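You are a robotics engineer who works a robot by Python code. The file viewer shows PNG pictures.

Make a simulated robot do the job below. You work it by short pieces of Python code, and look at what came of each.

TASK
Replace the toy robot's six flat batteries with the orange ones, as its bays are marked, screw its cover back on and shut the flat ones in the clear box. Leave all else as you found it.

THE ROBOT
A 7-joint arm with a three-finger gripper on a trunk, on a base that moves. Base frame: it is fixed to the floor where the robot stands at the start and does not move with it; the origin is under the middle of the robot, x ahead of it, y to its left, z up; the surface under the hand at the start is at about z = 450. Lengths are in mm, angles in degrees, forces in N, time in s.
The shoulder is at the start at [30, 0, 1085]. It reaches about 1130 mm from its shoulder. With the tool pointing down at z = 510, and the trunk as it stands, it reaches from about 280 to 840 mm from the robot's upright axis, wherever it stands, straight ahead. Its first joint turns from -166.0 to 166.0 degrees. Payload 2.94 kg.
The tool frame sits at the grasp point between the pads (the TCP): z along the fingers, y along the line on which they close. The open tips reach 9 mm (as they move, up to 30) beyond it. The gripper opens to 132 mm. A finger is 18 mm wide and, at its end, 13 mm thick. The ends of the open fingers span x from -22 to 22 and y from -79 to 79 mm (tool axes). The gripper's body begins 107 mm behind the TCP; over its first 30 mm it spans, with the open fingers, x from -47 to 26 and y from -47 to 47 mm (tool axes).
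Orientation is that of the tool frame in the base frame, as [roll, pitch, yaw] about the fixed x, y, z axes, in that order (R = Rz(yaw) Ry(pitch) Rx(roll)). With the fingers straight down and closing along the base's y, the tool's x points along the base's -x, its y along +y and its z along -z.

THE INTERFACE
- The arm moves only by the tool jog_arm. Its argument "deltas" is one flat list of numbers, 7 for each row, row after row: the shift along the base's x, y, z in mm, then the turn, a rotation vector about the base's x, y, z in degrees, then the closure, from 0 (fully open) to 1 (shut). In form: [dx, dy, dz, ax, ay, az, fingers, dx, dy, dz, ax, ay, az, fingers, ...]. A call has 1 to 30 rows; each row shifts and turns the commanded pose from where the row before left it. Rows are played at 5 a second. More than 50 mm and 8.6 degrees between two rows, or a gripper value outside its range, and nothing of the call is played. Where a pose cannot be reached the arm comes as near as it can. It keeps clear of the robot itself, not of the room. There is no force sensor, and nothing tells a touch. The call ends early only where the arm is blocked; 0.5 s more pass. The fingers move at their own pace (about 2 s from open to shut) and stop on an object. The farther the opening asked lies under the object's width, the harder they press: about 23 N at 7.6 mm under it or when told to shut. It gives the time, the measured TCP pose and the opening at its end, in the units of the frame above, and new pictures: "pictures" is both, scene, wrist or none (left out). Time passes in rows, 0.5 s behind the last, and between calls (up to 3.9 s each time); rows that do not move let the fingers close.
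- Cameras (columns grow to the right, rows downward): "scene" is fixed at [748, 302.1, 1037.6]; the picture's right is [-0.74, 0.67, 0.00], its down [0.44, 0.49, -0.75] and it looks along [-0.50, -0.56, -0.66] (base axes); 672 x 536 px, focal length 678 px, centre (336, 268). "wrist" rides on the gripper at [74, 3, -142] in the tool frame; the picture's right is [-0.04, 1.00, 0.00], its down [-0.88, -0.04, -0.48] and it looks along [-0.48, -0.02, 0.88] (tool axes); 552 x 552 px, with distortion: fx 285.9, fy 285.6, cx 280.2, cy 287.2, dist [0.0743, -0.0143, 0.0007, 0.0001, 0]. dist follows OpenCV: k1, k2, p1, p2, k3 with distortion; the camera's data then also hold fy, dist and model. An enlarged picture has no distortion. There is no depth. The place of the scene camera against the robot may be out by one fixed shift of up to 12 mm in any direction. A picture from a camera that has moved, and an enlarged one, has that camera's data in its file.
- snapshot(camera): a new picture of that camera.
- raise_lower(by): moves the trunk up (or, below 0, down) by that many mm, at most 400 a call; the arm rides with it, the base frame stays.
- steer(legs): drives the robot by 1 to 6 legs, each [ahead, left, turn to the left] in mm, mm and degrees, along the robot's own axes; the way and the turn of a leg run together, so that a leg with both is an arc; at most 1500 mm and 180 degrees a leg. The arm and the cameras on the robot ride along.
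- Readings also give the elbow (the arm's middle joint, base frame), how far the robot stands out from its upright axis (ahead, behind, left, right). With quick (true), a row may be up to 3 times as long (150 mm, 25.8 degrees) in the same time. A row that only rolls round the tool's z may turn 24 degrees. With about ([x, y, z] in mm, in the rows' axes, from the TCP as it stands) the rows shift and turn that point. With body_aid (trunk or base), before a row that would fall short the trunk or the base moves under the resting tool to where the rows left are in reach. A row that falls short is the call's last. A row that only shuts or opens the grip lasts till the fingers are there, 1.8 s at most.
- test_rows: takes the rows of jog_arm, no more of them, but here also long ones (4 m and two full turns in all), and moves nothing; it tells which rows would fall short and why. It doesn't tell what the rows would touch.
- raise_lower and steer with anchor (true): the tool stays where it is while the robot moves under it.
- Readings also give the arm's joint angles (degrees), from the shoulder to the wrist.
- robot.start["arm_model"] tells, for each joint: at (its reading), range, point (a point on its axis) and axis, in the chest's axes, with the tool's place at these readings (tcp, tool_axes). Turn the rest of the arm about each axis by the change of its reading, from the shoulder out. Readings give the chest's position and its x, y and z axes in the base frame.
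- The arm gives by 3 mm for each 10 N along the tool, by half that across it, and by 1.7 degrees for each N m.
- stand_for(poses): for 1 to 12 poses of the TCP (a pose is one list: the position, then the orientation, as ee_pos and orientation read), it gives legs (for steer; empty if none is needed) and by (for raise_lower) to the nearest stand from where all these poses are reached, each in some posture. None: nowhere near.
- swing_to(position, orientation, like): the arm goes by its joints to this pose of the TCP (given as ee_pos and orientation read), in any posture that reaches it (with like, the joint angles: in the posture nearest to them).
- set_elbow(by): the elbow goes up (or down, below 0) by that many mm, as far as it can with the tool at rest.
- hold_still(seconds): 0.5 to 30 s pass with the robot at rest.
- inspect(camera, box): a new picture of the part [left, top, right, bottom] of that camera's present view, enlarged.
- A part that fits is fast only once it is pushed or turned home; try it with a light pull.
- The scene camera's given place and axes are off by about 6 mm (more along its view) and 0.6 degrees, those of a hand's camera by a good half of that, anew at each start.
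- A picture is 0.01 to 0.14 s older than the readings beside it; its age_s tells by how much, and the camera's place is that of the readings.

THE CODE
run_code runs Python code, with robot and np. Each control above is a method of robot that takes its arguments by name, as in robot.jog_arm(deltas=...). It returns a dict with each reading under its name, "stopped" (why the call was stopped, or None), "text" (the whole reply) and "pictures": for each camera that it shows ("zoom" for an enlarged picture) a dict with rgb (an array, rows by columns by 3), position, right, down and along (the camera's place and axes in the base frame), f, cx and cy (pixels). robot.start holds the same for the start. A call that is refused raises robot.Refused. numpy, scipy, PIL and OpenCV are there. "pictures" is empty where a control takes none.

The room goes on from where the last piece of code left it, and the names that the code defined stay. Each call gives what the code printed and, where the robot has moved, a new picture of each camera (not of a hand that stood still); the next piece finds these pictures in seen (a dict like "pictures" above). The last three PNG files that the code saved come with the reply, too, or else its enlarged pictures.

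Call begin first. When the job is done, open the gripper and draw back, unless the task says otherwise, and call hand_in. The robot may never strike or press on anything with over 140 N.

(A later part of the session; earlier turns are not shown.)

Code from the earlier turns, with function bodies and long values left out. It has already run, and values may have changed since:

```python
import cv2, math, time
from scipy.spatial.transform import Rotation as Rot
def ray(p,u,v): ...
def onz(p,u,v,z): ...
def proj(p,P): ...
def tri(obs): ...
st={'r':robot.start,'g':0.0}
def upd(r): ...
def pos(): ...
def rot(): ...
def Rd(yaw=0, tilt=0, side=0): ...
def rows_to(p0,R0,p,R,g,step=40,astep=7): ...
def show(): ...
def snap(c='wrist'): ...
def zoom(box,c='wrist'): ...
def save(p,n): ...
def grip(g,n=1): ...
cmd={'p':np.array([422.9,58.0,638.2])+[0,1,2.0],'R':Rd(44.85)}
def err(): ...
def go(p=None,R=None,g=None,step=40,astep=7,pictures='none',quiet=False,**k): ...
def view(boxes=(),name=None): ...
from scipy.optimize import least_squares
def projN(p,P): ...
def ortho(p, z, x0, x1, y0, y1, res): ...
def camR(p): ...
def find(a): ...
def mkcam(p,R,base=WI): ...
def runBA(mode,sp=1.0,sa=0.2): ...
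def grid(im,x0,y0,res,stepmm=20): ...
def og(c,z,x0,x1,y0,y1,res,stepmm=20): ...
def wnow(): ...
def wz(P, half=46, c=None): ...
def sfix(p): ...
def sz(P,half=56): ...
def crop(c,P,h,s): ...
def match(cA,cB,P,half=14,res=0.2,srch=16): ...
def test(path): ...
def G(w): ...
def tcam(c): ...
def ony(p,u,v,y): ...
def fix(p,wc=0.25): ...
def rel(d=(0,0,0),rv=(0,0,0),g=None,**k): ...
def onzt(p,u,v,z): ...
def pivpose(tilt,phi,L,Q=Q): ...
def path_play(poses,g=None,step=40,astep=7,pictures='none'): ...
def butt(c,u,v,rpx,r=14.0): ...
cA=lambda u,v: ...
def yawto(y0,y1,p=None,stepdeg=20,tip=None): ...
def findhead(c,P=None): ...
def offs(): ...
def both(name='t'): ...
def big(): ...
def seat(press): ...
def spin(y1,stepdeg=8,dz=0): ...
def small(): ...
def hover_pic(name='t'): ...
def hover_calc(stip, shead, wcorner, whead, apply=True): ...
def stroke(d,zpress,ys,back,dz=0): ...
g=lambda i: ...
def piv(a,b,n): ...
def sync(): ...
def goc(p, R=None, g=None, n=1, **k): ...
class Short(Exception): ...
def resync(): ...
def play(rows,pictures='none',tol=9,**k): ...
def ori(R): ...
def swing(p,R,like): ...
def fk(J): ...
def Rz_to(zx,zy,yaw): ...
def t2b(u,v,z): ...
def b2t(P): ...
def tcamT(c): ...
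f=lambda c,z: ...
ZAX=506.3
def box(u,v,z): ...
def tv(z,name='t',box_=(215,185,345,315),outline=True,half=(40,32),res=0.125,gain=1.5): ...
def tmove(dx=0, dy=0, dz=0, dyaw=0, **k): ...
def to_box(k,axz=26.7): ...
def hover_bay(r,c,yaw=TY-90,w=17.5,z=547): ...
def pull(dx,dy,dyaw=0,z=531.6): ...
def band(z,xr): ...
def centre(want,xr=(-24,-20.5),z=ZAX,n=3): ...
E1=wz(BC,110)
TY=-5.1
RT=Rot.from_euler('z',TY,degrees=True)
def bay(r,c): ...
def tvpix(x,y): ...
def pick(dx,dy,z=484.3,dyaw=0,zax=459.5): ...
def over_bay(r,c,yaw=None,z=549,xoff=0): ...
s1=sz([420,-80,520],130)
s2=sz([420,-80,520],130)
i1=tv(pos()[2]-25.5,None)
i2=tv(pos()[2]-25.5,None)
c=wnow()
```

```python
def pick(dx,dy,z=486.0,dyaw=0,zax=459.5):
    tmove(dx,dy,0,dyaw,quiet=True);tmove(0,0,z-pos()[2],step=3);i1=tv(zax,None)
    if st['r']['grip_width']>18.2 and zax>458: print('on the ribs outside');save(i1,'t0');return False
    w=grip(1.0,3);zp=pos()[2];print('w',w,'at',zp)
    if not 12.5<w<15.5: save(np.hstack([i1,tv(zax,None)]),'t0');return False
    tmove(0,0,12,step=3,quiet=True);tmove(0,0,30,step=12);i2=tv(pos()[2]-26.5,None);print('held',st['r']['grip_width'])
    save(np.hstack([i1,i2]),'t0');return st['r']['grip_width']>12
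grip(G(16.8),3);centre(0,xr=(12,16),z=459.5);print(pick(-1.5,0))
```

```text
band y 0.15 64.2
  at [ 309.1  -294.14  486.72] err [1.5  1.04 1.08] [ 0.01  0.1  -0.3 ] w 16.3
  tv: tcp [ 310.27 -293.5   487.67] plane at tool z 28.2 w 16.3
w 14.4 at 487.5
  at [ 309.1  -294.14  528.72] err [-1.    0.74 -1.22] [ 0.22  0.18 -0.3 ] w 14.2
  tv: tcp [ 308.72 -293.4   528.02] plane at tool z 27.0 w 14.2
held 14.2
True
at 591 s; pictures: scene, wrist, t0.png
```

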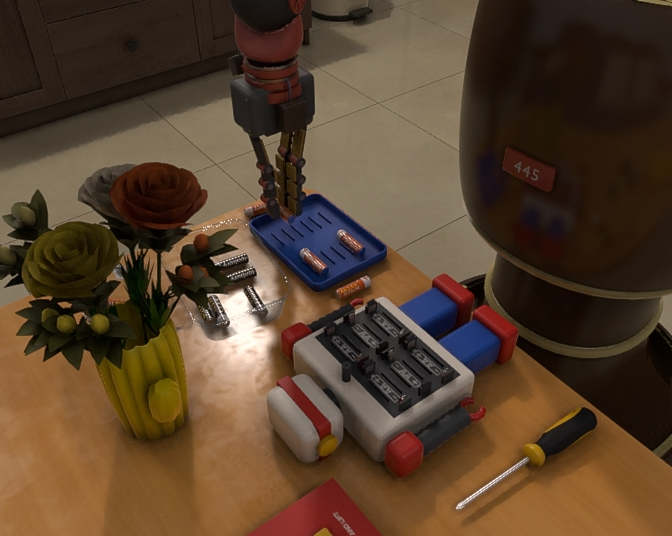

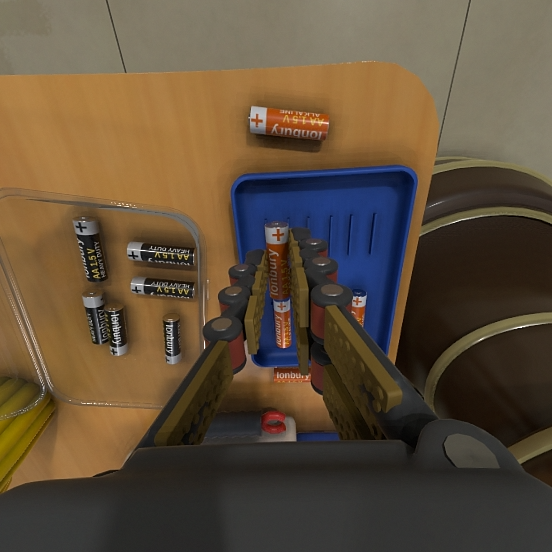

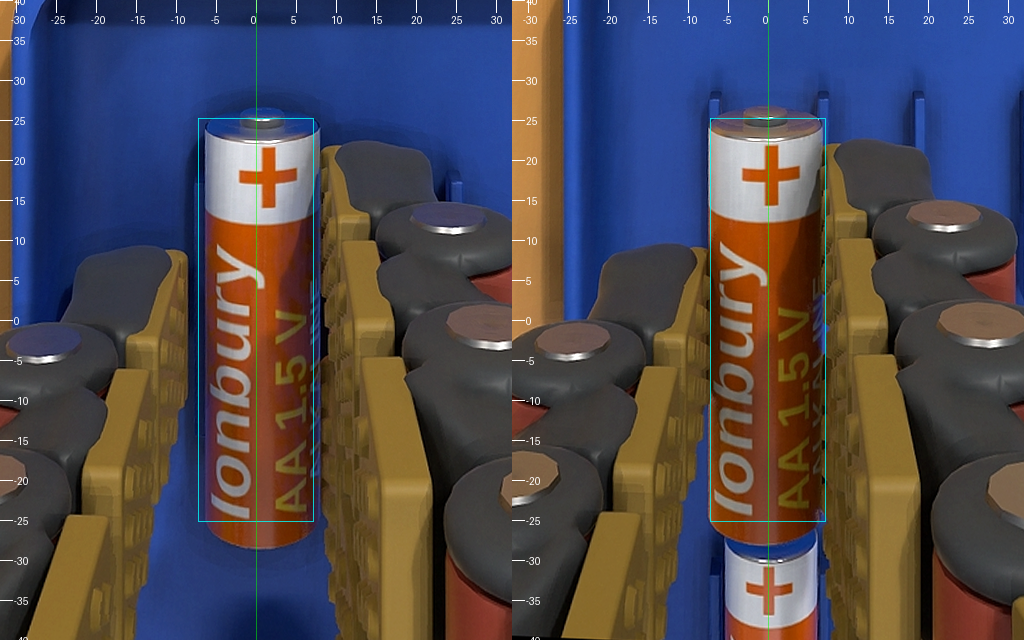

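```python
REFC=tcamT(E1);GU,GV=np.meshgrid(np.arange(-51,51,0.3),np.arange(-75,75,0.3),indexing='ij')
def white(im): 
    m=im.astype(np.float32).min(2);return m
def samp(c,img,U,V,z=499.3):
    uv=projN(c,np.stack([U,V,np.full_like(U,z)],-1)).astype(np.float32);return cv2.remap(img,uv[...,0],uv[...,1],cv2.INTER_LINEAR,borderValue=-1)
def normw(a,m):
    lo=np.percentile(a[m],35);hi=np.percentile(a[m],93);return np.clip((a-lo)/(hi-lo)*2-0.4,0,1)
_r=samp(REFC,white(E1['rgb']),GU,GV);REF=normw(_r,_r>=0)
HM=np.zeros((552,552),np.float32);cv2.fillPoly(HM,[np.array([(260,212),(294,212),(296,222),(334,234),(360,285),(444,420),(552,420),(552,552),(0,552),(0,440),(118,440),(196,320),(224,260),(248,243),(260,243)])],1)
filled=set()
def locate(name=None):
    # toy pose seen from the hand: returns function bay -> tool frame
    c=fix(zoom([140,40,420,400]));full=mkcam(c['position'],Rot.from_matrix(camR(c)));ct=tcamT(c);ft=tcamT(full);img=white(c['rgb'])
    m=(samp(ft,HM,GU,GV)==0)&(samp(ct,img,GU,GV)>=0)&(_r>=0)
    cp=ct['position']
    for (r_,c_) in list(filled)+['post'] if False else list(filled):
        for zz in (499.3,506,514):
            k=(cp[2]-zz)/(cp[2]-499.3);U=cp[0]+(GU-cp[0])*k;V=cp[1]+(GV-cp[1])*k
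            m&=~((abs(U-[-29.3,0,29.3][r_])<9)&(abs(V-[-34.8,34.8][c_])<28))
    m=cv2.erode(m.astype(np.uint8),np.ones((9,9),np.uint8))>0
    x=np.zeros(4)
    for sg in (7,3,1.5):
        Rb=cv2.GaussianBlur(REF,(0,0),sg)
        def f(x):
            a=np.radians(x[2]);U=x[0]+GU*np.cos(a)-GV*np.sin(a);V=x[1]+GU*np.sin(a)+GV*np.cos(a)
            s=normw(samp(ct,img,U,V,499.3+x[3]),m);s=np.where(m,s,REF)
            return np.r_[(cv2.GaussianBlur(s,(0,0),sg)-Rb)[m][::3],x[3]*0.15]
        jac=lambda x:np.stack([(f(x+e)-f(x-e))/(2*e.sum()) for e in np.diag([.15,.15,.1,.3])],1)
        x=least_squares(f,x,jac=jac,loss='soft_l1',f_scale=0.2,max_nfev=12).x
    def totool(r_,c_):
        a=np.radians(x[2]);u,v=[-29.3,0,29.3][r_],[-34.8,34.8][c_]
        P=t2b(x[0]+u*np.cos(a)-v*np.sin(a),x[1]+u*np.sin(a)+v*np.cos(a),ZAX+x[3]);q=c['tR'].inv().apply(P-c['tp'])
        ax=c['tR'].inv().apply(RT.apply([-np.sin(a),np.cos(a),0]));ax*=np.sign(ax[0]);return q,-np.degrees(np.arctan2(ax[1],ax[0]))
    print('  locate',x,'rms',round(float(np.sqrt(np.mean(f(x)**2))),3),'px',m.sum())
    if name:
        a=np.radians(x[2]);s=normw(samp(ct,img,x[0]+GU*np.cos(a)-GV*np.sin(a),x[1]+GU*np.sin(a)+GV*np.cos(a),499.3+x[3]),m)
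        save((np.stack([s*m,REF,s*m],-1)*255).astype(np.uint8),name)
    return totool
over_bay(1,0,z=553);f=locate('o1');print(f(1,0));save(cv2.convertScaleAbs(sz(bay(1,0)+[0,0,6])['rgb'],alpha=1.5),'s')
```

```text
goc [383.51 -50.9  553.  ] read-tgt [ 2.19 -0.4  -1.1 ] rot err [ 0.02  0.2  -0.2 ] w 14.2
[8.2, 22.7, 60.4, 96.7, 33.3, 0.0, 53.8]
  locate [-1.98 -1.48  0.1  -0.34] rms 0.066 px 112749
(array([-0.38, -1.96, 47.56]), np.float64(0.18157677834598976))
at 602 s; pictures: scene, wrist, o1.png, s.png
```

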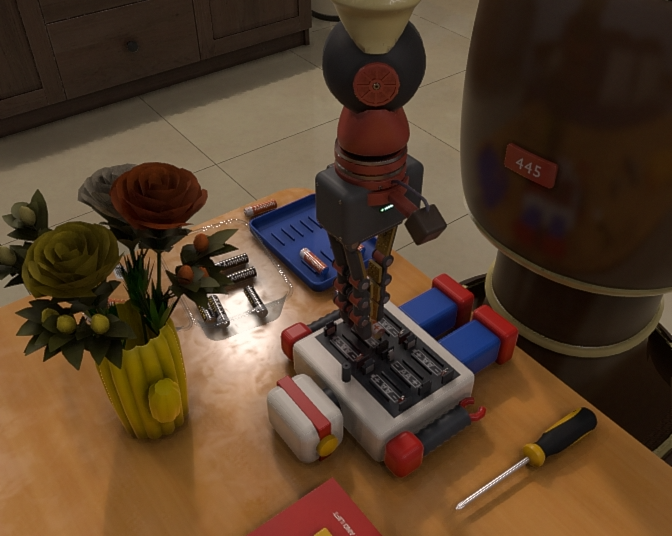

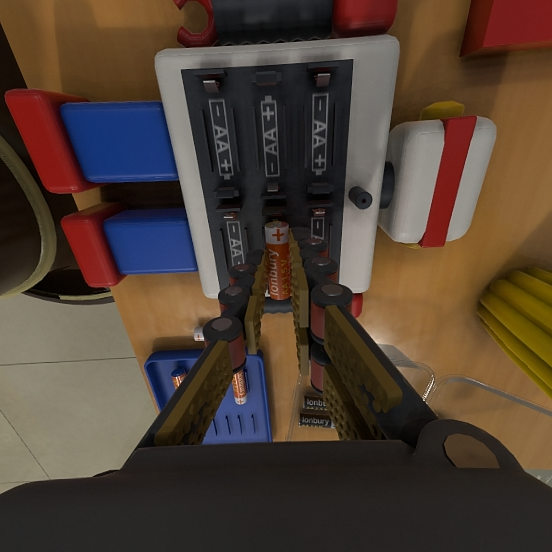

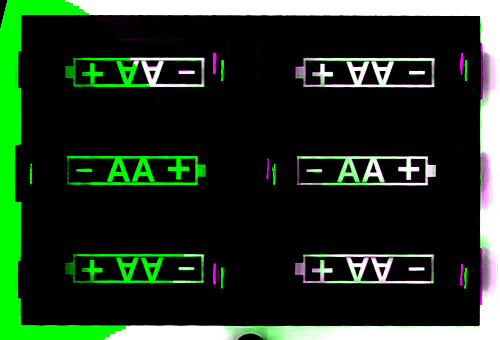

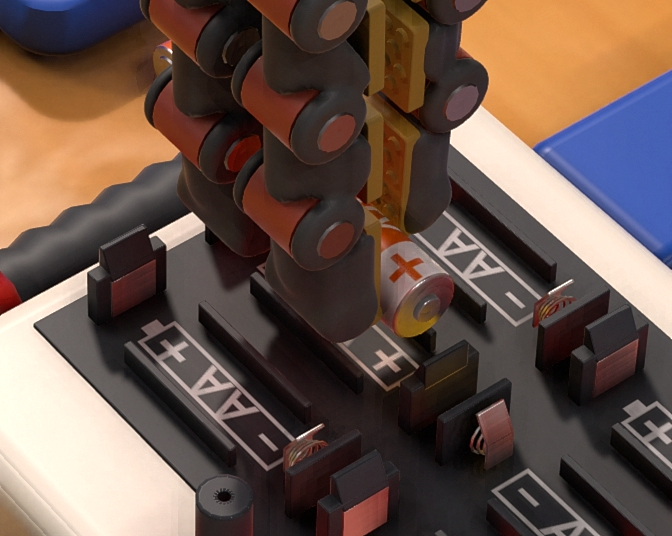

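```python
def servo(r,c,wx,wy=-0.3,wz=41,n=4):
    for k in range(n):
        q,a=locate()(r,c);e=q-[wx,wy,wz];print('   bay in tool',q,round(a,2))
        if abs(e[0])<0.6 and abs(e[1])<0.45 and abs(e[2])<1.5 and abs(a)<0.6: return q
        tmove(0.9*e[0],0.9*e[1],-e[2],a if abs(a)>0.3 else 0,step=4,quiet=True);upd(robot.hold_still(seconds=0.5))
    return q
def sb(r,c): return cv2.convertScaleAbs(sz(bay(r,c)+[0,0,4])['rgb'],alpha=1.5)
q=servo(1,0,1.0);tmove(0,0,-(q[2]-33),step=2);s1=sb(1,0);i1=tv(pos()[2]-27,None)
tmove(0,0,-8,step=1.5);s2=sb(1,0);i2=tv(ZAX,None);print(locate()(1,0))
save(np.hstack([s1,s2]),'s');save(np.hstack([i1,i2]),'t')
```

```text
locate [-1.97 -1.48  0.1  -0.34] rms 0.066 px 112749
   bay in tool [-0.38 -1.96 47.56] 0.18
  locate [-0.6  -1.01 -0.01 -0.12] rms 0.062 px 110971
   bay in tool [ 0.63  0.45 40.78] 0.19
  locate [-0.51 -0.99 -0.01 -0.05] rms 0.061 px 111135
   bay in tool [ 1.05  0.2  40.6 ] 0.19
  locate [-1.06  0.24 -0.08  0.82] rms 0.063 px 110528
   bay in tool [ 0.69 -0.7  40.44] 0.18
  at [384.13 -53.19 540.35] err [-1.93  1.19 -1.45] [ 0.02  0.2  -0.2 ] w 14.2
  tv: tcp [383.44 -52.34 539.35] plane at tool z 27.5 w 14.2
  at [384.13 -53.19 532.35] err [-0.83  0.79  2.65] [ 0.01  0.1  -0.2 ] w 14.2
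  tv: tcp [383.83 -52.67 533.88] plane at tool z 27.6 w 14.2
  locate [-0.56 -1.24  0.06 -1.02] rms 0.065 px 105878
(array([ 0.55, -0.97, 28.6 ]), np.float64(0.18834231808338786))
at 608 s; pictures: scene, wrist, s.png, t.png
```

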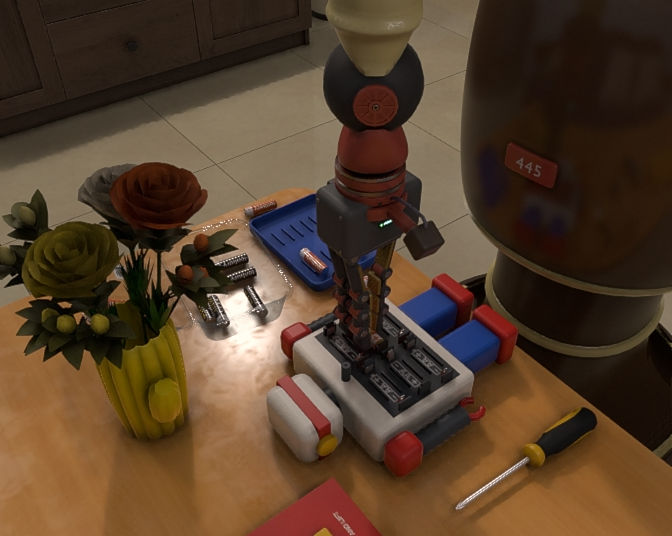

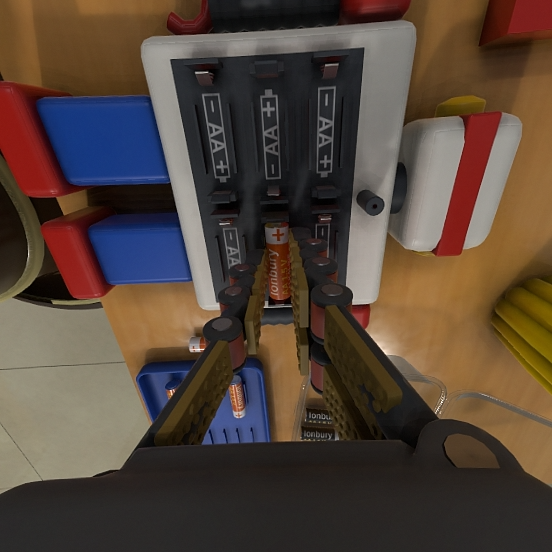

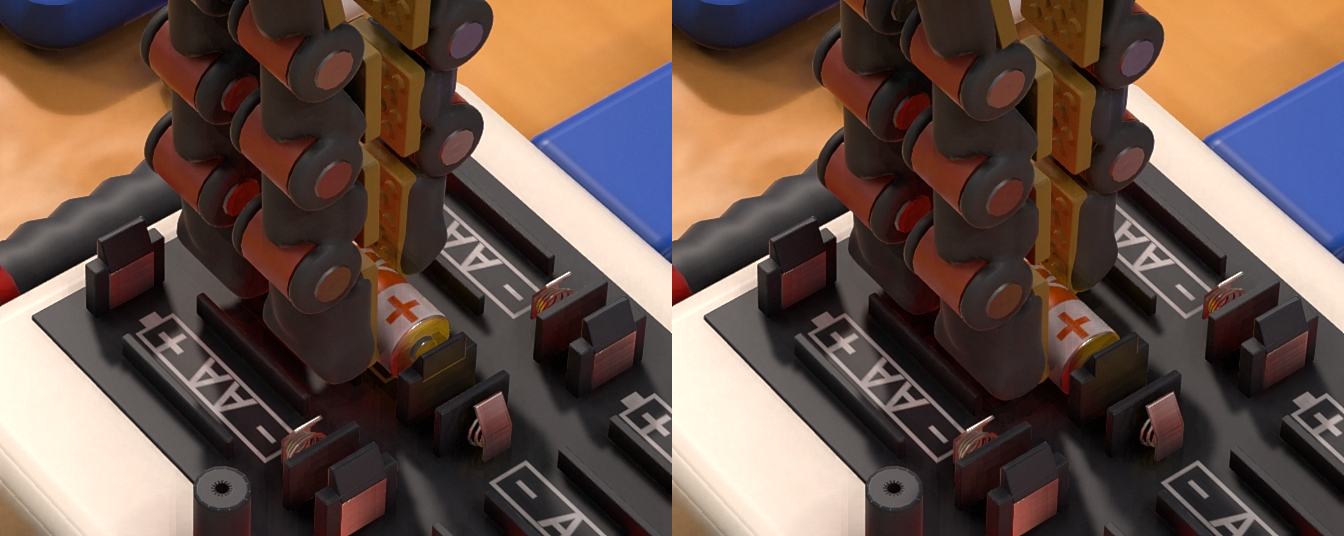

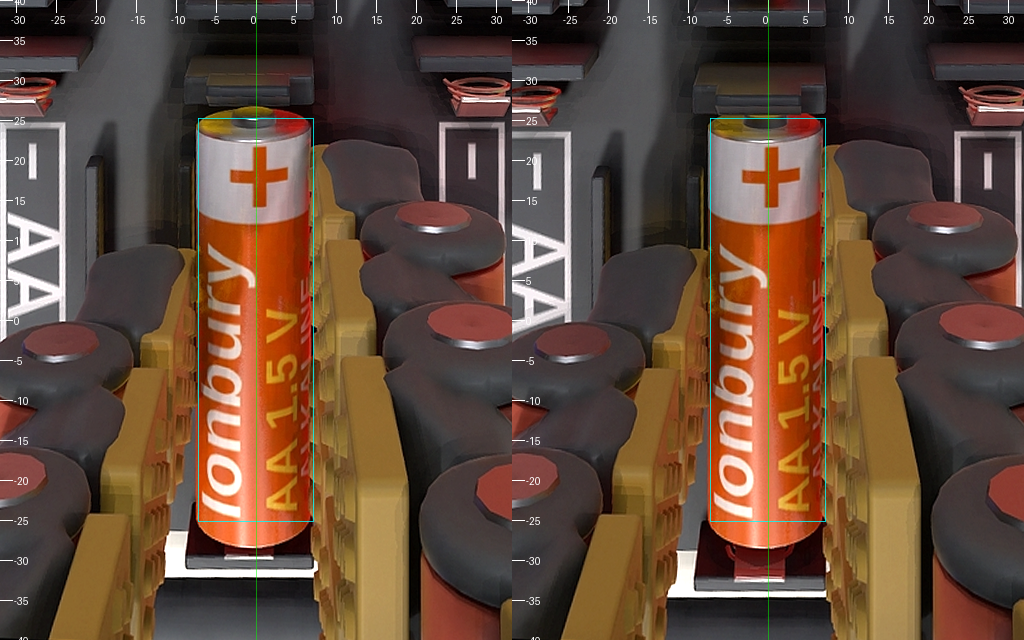

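```python
def release_press(r,c,w=18.0):
    print('open',grip(G(w),3));tmove(0,0,18,step=4,quiet=True);s1=sb(r,c);grip(1.0,3)
    tmove(0,0,542-pos()[2],step=4,quiet=True);z0=cmd['p'][2];e0=err()[0][2];tmove(0,0,-5,step=1.5);print('pressed at',pos()[2],'give',err()[0][2]-e0)
    tmove(0,0,45,step=10,quiet=True);s2=sb(r,c);filled.add((r,c));save(np.hstack([s1,s2]),'s')
def hover_cell(p,yaw,w=16.8,z=502):
    y0=(cmd['R']*Rd(0).inv()).as_euler('xyz',degrees=True)[2]
    go([360,-140,590],Rd((y0+yaw)/2),g=G(w),quiet=True);go([p[0],p[1],560],Rd(yaw),quiet=True);goc([p[0],p[1],z],step=12);upd(robot.hold_still(seconds=0.7));print(st['r']['joint angles'])
release_press(1,0);hover_cell([314.5,-218],85.5);centre(0,xr=(12,16),z=459.5);tv(459.5)
```

```text
open 20.4
  at [384.13 -53.19 538.55] err [-0.63  2.09  3.45] [ 0.13  0.29 -0.2 ] w 0.0
pressed at 542.0 give 3.7999999999999545
  goc [ 314.5 -218.   502. ] read-tgt [ 0.1  0.2 -0.5] rot err [ 0.2  -0.02 -0.1 ] w 16.9
[37.7, 25.0, 67.5, 87.8, -48.3, -0.4, -74.8]
   band y -0.75 69.0
   band y -0.75 71.7
   band y 0.05 76.7
  tv: tcp [ 316.3  -218.6   502.51] plane at tool z 43.0 w 16.9
at 626 s; pictures: scene, wrist, s.png, t.png
```

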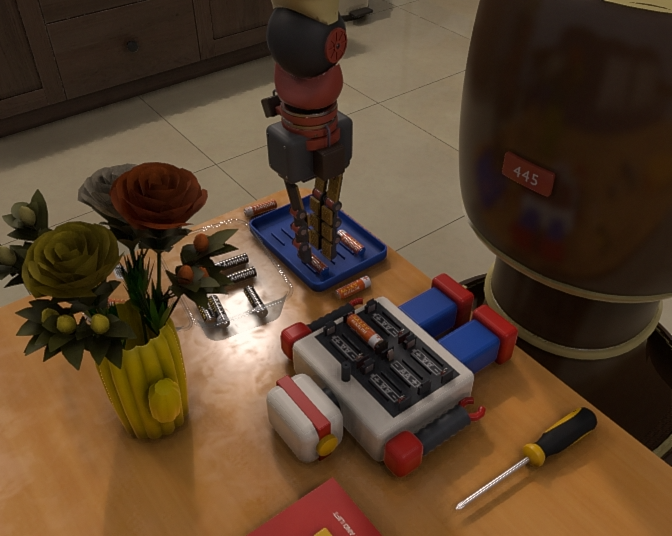

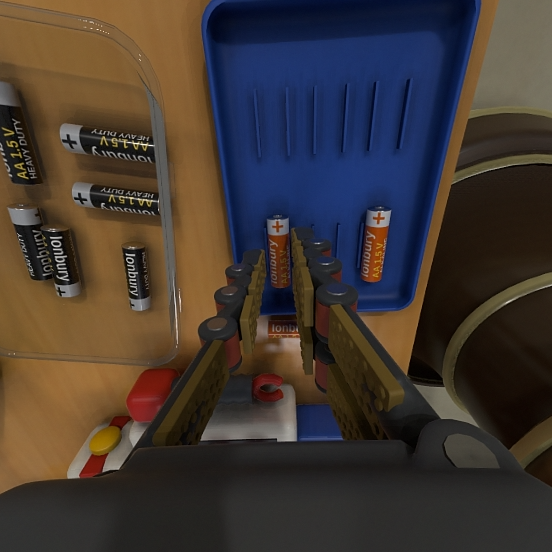

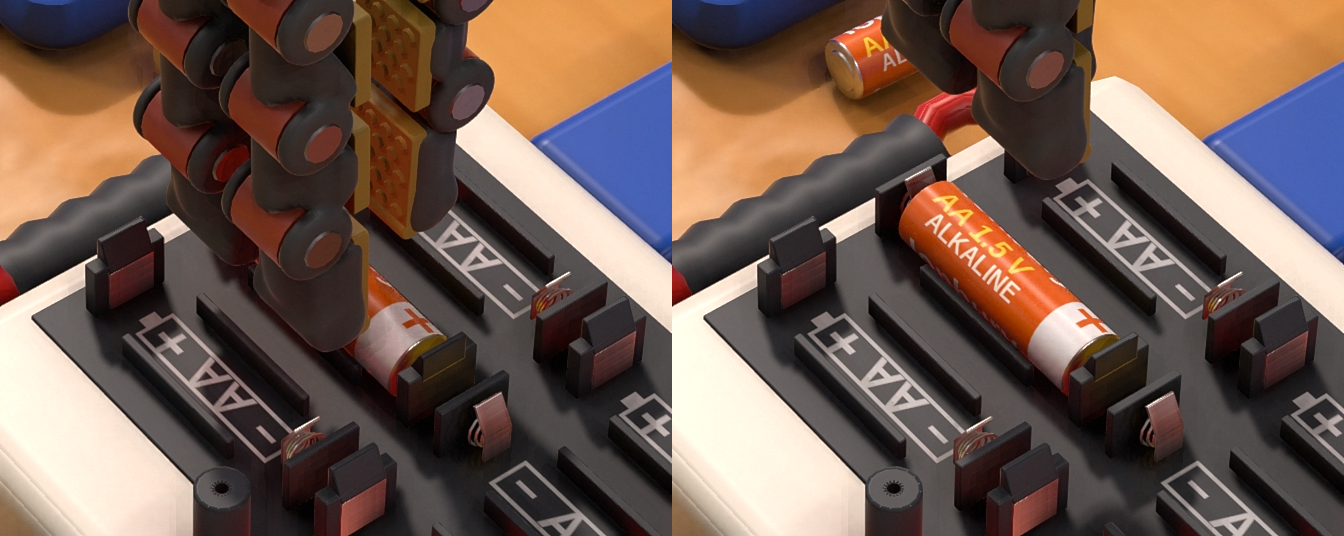

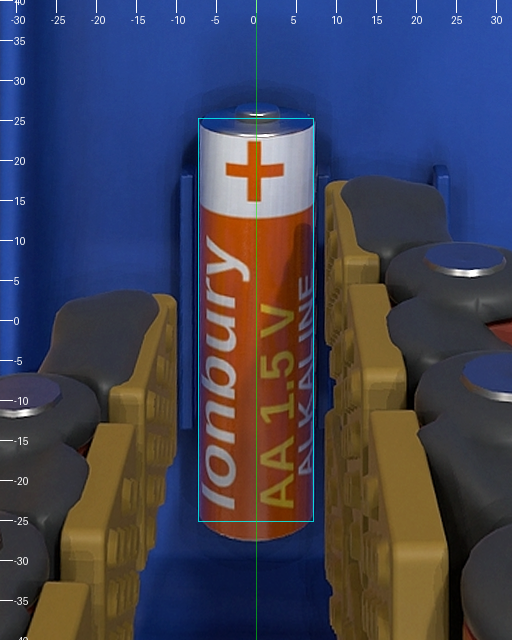

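```python
if pick(0.3,0):
    over_bay(1,1,z=551)
```

```text
at [ 317.43 -219.68  488.24] err [-2.63  1.88 -0.44] [ 0.2  -0.02 -0.1 ] w 16.9
  tv: tcp [ 316.52 -218.39  488.66] plane at tool z 29.2 w 16.9
w 14.0 at 488.2
  at [ 317.43 -219.68  530.24] err [-2.93  0.98  0.56] [0.21 0.08 0.  ] w 14.0
  tv: tcp [ 315.75 -218.46  530.71] plane at tool z 26.4 w 14.0
held 14.0
  goc [389.7   18.42 551.  ] read-tgt [-1.    1.78  0.9 ] rot err [-0.18  0.22 -0.3 ] w 14.0
[-2.9, 22.9, 58.0, 99.0, 59.8, 0.0, 38.5]
at 641 s; pictures: scene, wrist, t0.png
```

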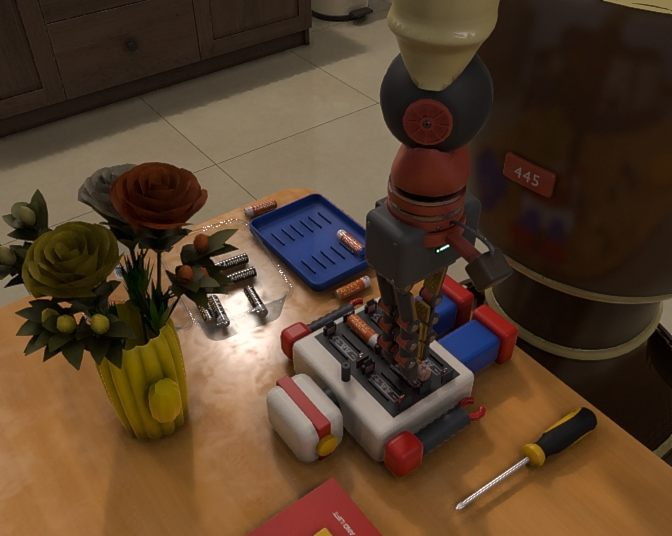

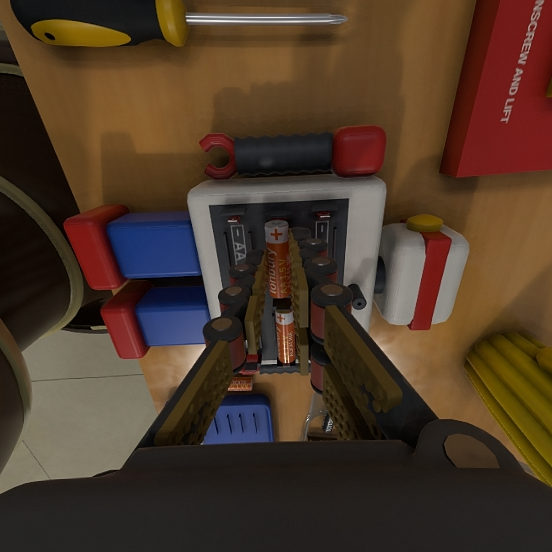

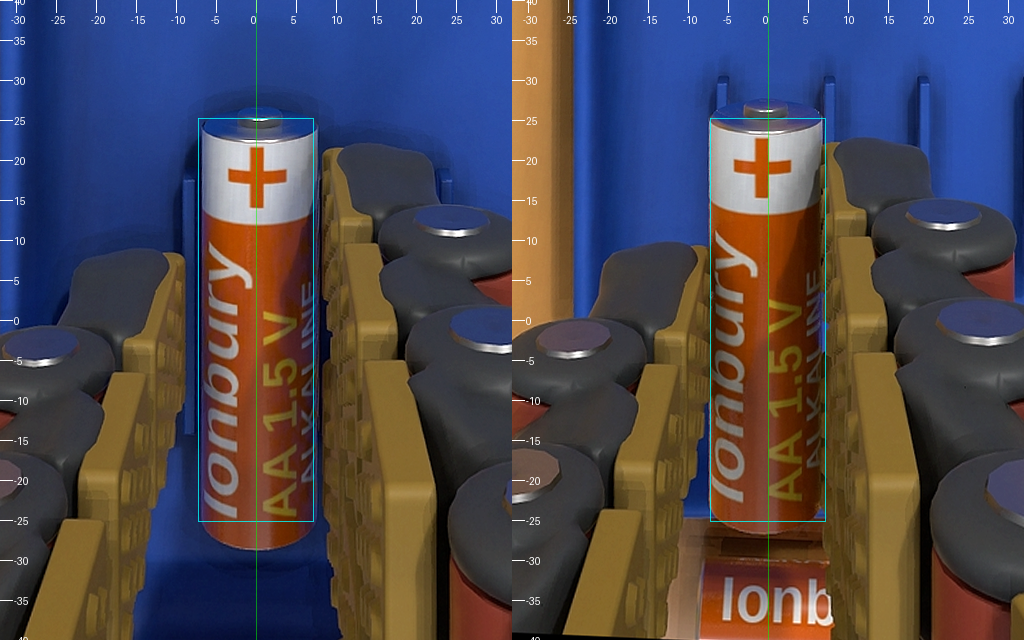

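```python
print(locate('o1')(1,1));q=servo(1,1,1.3,wz=42);save(sb(1,1),'s');tv(511,'t',half=(48,40),box_=(205,165,355,315))
```

```text
locate [-0.49 -1.38  0.16  0.31] rms 0.082 px 32203
(array([-1.26,  0.81, 44.98]), np.float64(0.3772459955440299))
  locate [-0.49 -1.38  0.16  0.3 ] rms 0.082 px 32203
   bay in tool [-1.26  0.81 44.98] 0.38
  locate [-1.54 -1.5   0.09  0.44] rms 0.076 px 34949
   bay in tool [ 1.68 -1.1  40.96] -0.14
  locate [ 0.32 -1.28  0.14  0.36] rms 0.073 px 35353
   bay in tool [ 2.05 -0.01 41.59] -0.09
  locate [-0.67 -0.47  0.2  -0.79] rms 0.079 px 33580
   bay in tool [ 1.45 -0.88 42.23] -0.13
  tv: tcp [389.25  16.92 547.45] plane at tool z 36.4 w 14.0
at 646 s; pictures: scene, wrist, o1.png, s.png, t.png
```

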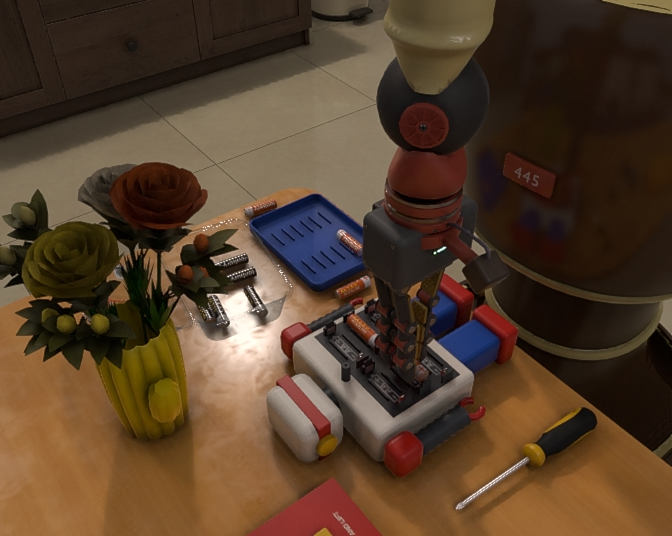

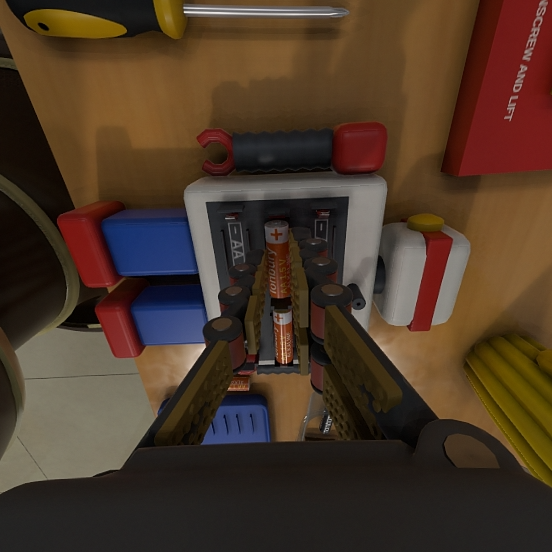

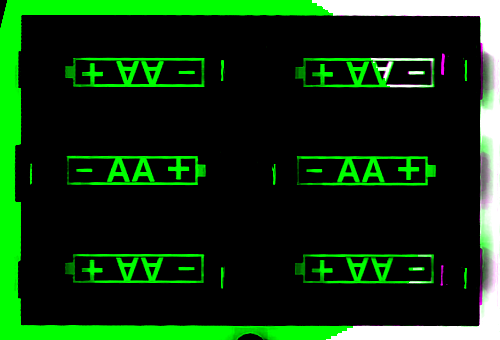

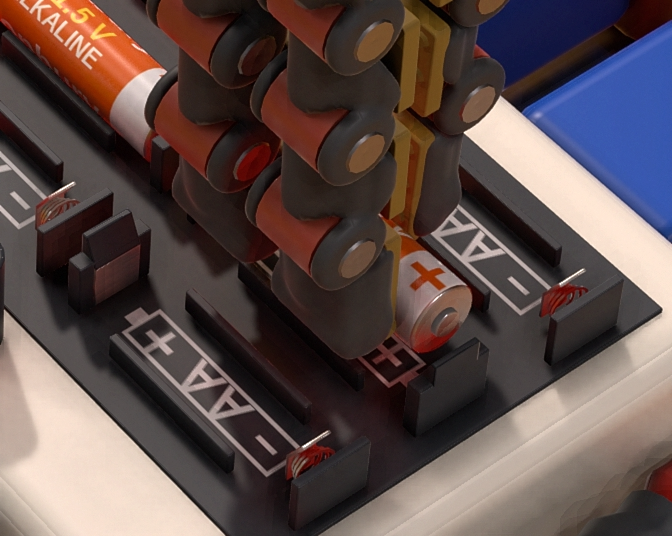

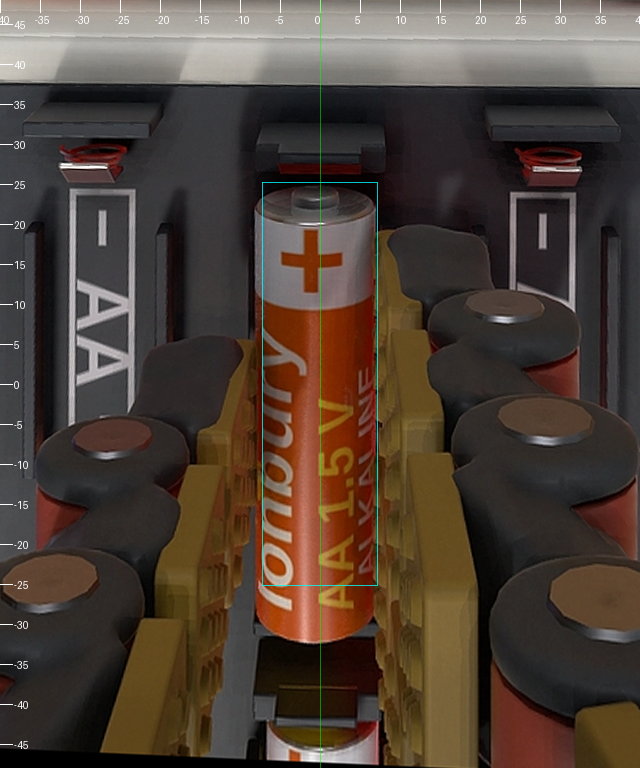

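```python
def insert(r,c):
    tmove(0,0,540-pos()[2],step=2,quiet=True);s1=sb(r,c);e0=err()[0][2]
    tmove(0,0,-8.3,step=1.5);s2=sb(r,c);print('give',err()[0][2]-e0,'z',pos()[2]);i2=tv(ZAX,'t0');save(np.hstack([s1,s2]),'s0')
    return pos()[2]<536
if insert(1,1):
    tmove(0,0,1.5,quiet=True);release_press(1,1)
```

```text
at [390.4   15.84 533.64] err [-0.6  -0.84  1.06] [-0.37  0.33 -0.18] w 14.6
give 3.3999999999999773 z 534.7
  tv: tcp [389.87  17.4  535.78] plane at tool z 29.5 w 14.6
open 18.0
  at [390.4   15.84 537.04] err [-1.3   1.26  3.36] [ 0.1  -0.01 -0.18] w 0.0
pressed at 540.4 give 4.399999999999977
at 656 s; pictures: scene, wrist, t0.png, s0.png, s.png
```

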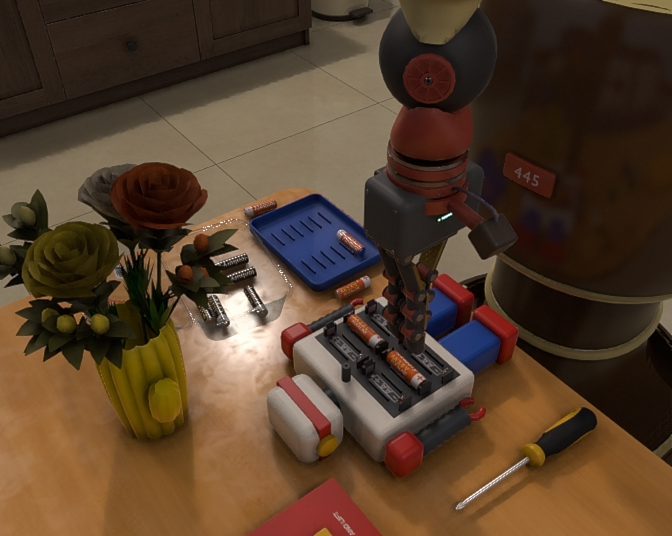

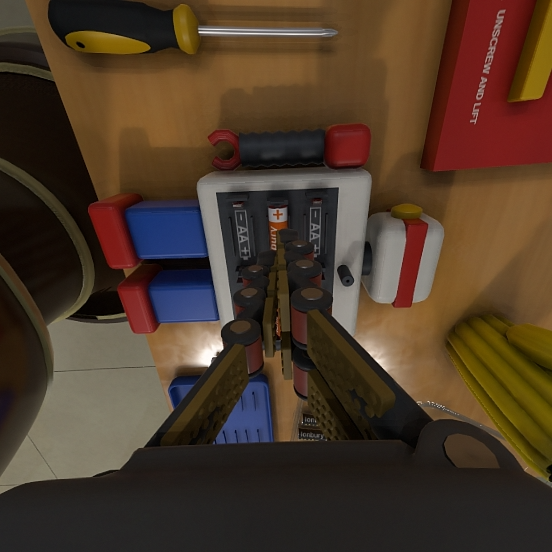

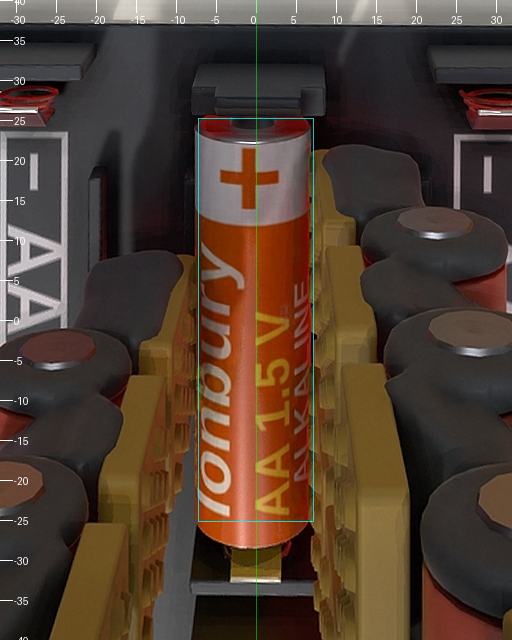

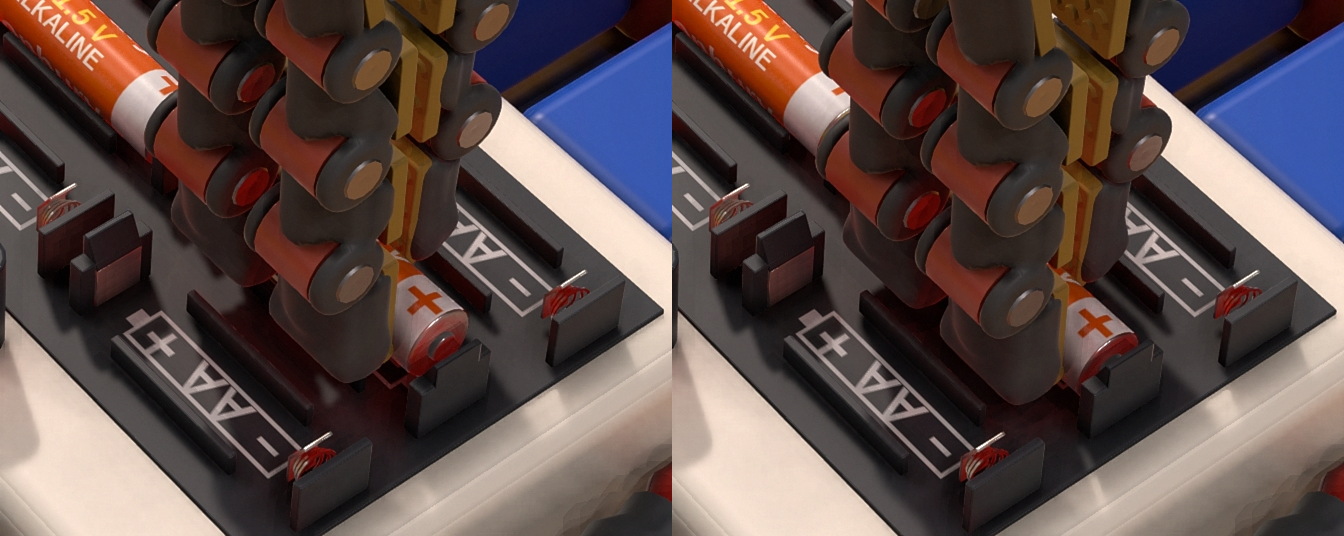

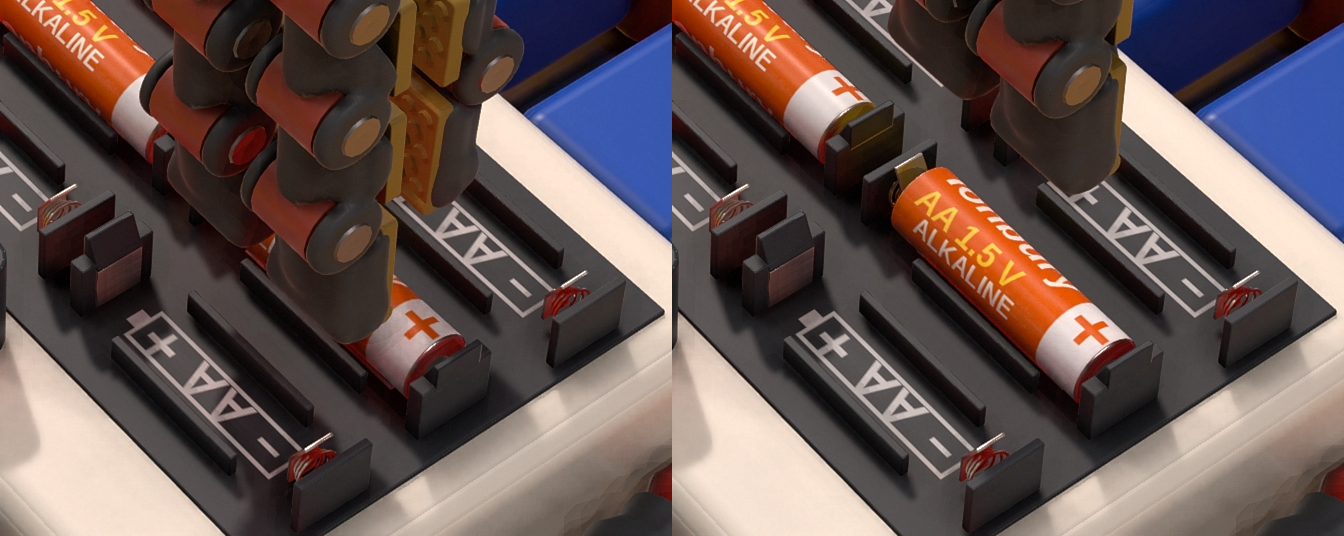

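```python
hover_cell([250,-213],85.5);centre(0,xr=(12,16),z=459.5);tv(459.5)
```

```text
goc [ 250. -213.  502.] read-tgt [ 0.3 -1.8 -0.3] rot err [-0.01 -0.1  -0.5 ] w 16.8
[44.4, 36.3, 59.9, 95.9, -0.7, -12.4, -128.9]
   band y -1.25 71.0
   band y 1.45 67.5
   band y -1.75 65.7
  tv: tcp [ 252.29 -212.94  502.52] plane at tool z 43.0 w 16.8
at 667 s; pictures: scene, wrist, t.png
```

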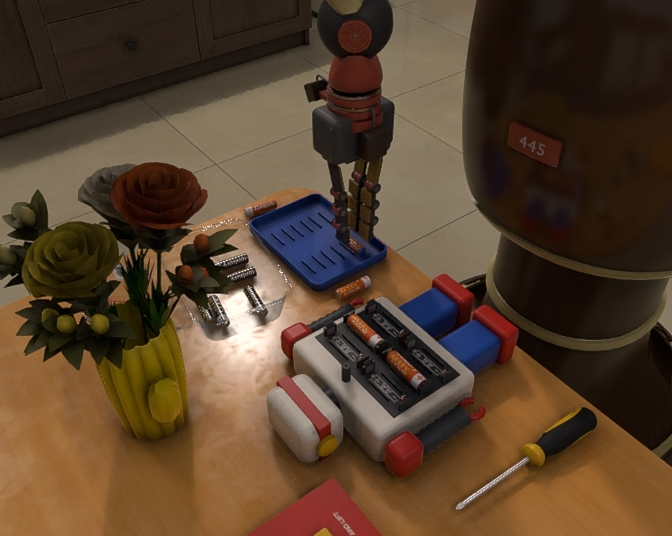

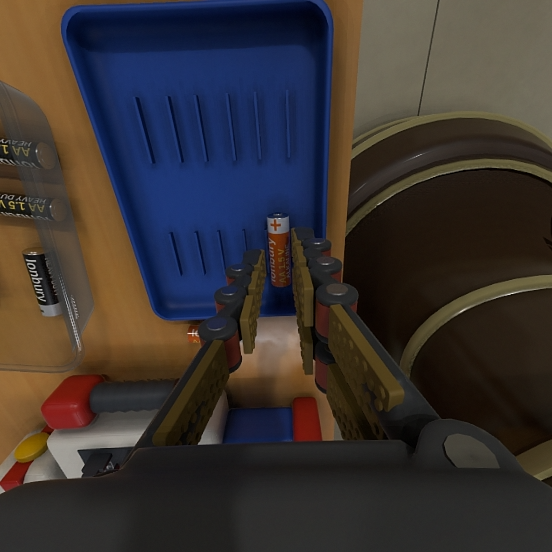

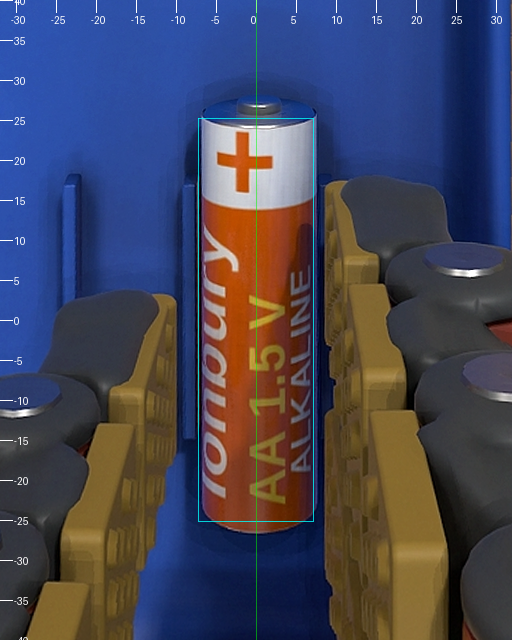

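```python
if pick(1.0,0):
    over_bay(0,1,yaw=TY+90,z=551);print(locate('o1')(0,1))
```

```text
at [ 252.59 -214.98  486.86] err [-1.39 -0.62  0.04] [-0.02 -0.2  -0.3 ] w 16.8
  tv: tcp [ 252.26 -214.94  487.44] plane at tool z 27.9 w 16.8
w 14.4 at 486.6
  at [ 252.59 -214.98  528.86] err [-2.89  2.98 -0.96] [ 0.09 -0.11 -0.3 ] w 14.4
  tv: tcp [ 249.16 -212.45  528.76] plane at tool z 27.4 w 14.4
held 14.4
  goc [360.51  21.03 551.  ] read-tgt [ 0.29  0.37 -0.8 ] rot err [ 0.09 -0.11 -0.4 ] w 14.4
[-3.6, 33.2, 55.6, 99.7, -0.9, -8.9, -80.0]
  locate [ 0.99  1.27 -0.02  0.31] rms 0.077 px 102480
(array([-0.34, -0.58, 44.68]), np.float64(0.3283091643542875))
at 680 s; pictures: scene, wrist, t0.png, o1.png
```

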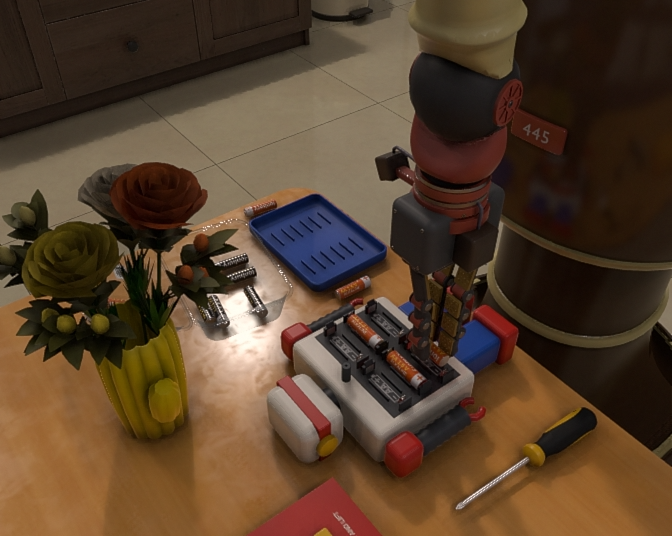

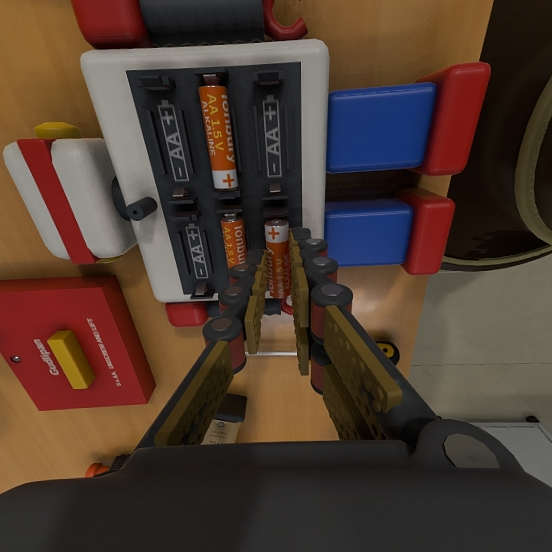

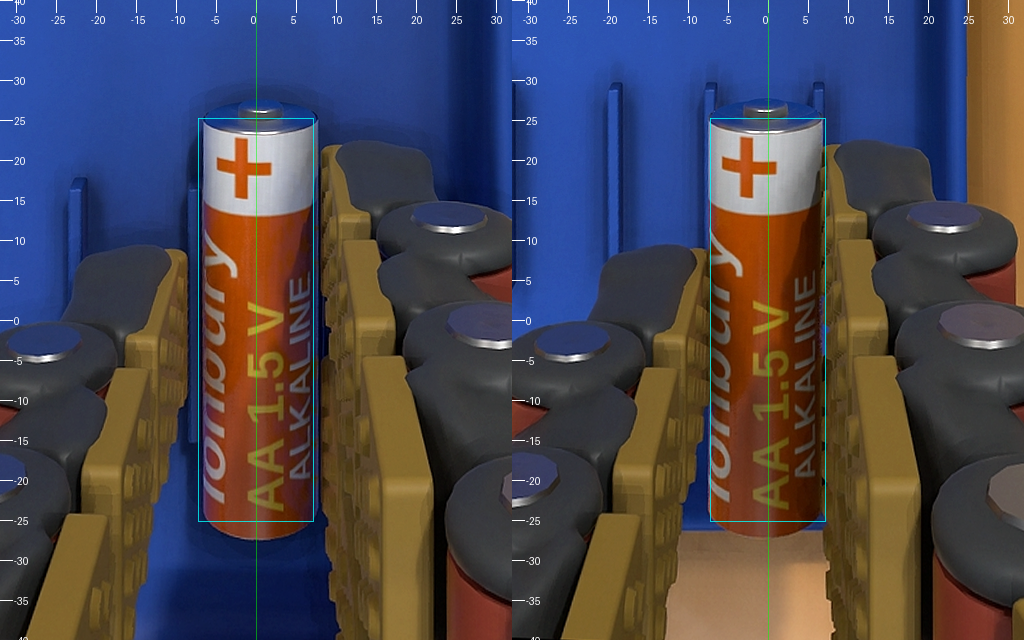

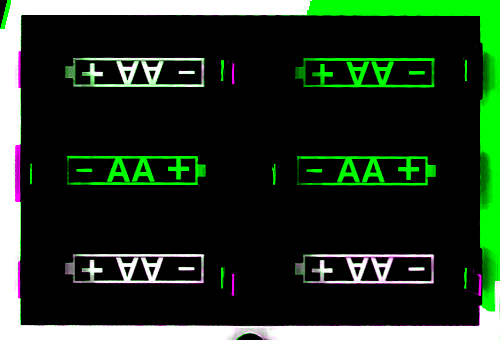

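```python
q=servo(0,1,1.8,wz=42)
if insert(0,1):
    tmove(0,0,1.5,quiet=True);release_press(0,1,17.9)
```

```text
locate [ 0.99  1.27 -0.02  0.31] rms 0.077 px 102480
   bay in tool [-0.34 -0.58 44.68] 0.33
  locate [ 1.4   1.31  0.03 -0.1 ] rms 0.079 px 102774
   bay in tool [ 1.66 -0.23 42.22] -0.17
  at [362.14  23.43 532.6 ] err [-1.44  1.07  0.9 ] [ 0.1  -0.01 -0.33] w 14.4
give 1.3999999999999773 z 533.5
  tv: tcp [361.73  24.97 533.68] plane at tool z 27.4 w 14.4
open 17.4
  at [362.14  23.43 537.9 ] err [-0.14  1.37  3.2 ] [-0.   -0.   -0.23] w 0.3
pressed at 541.1 give 5.399999999999977
at 692 s; pictures: scene, wrist, t0.png, s0.png, s.png
```

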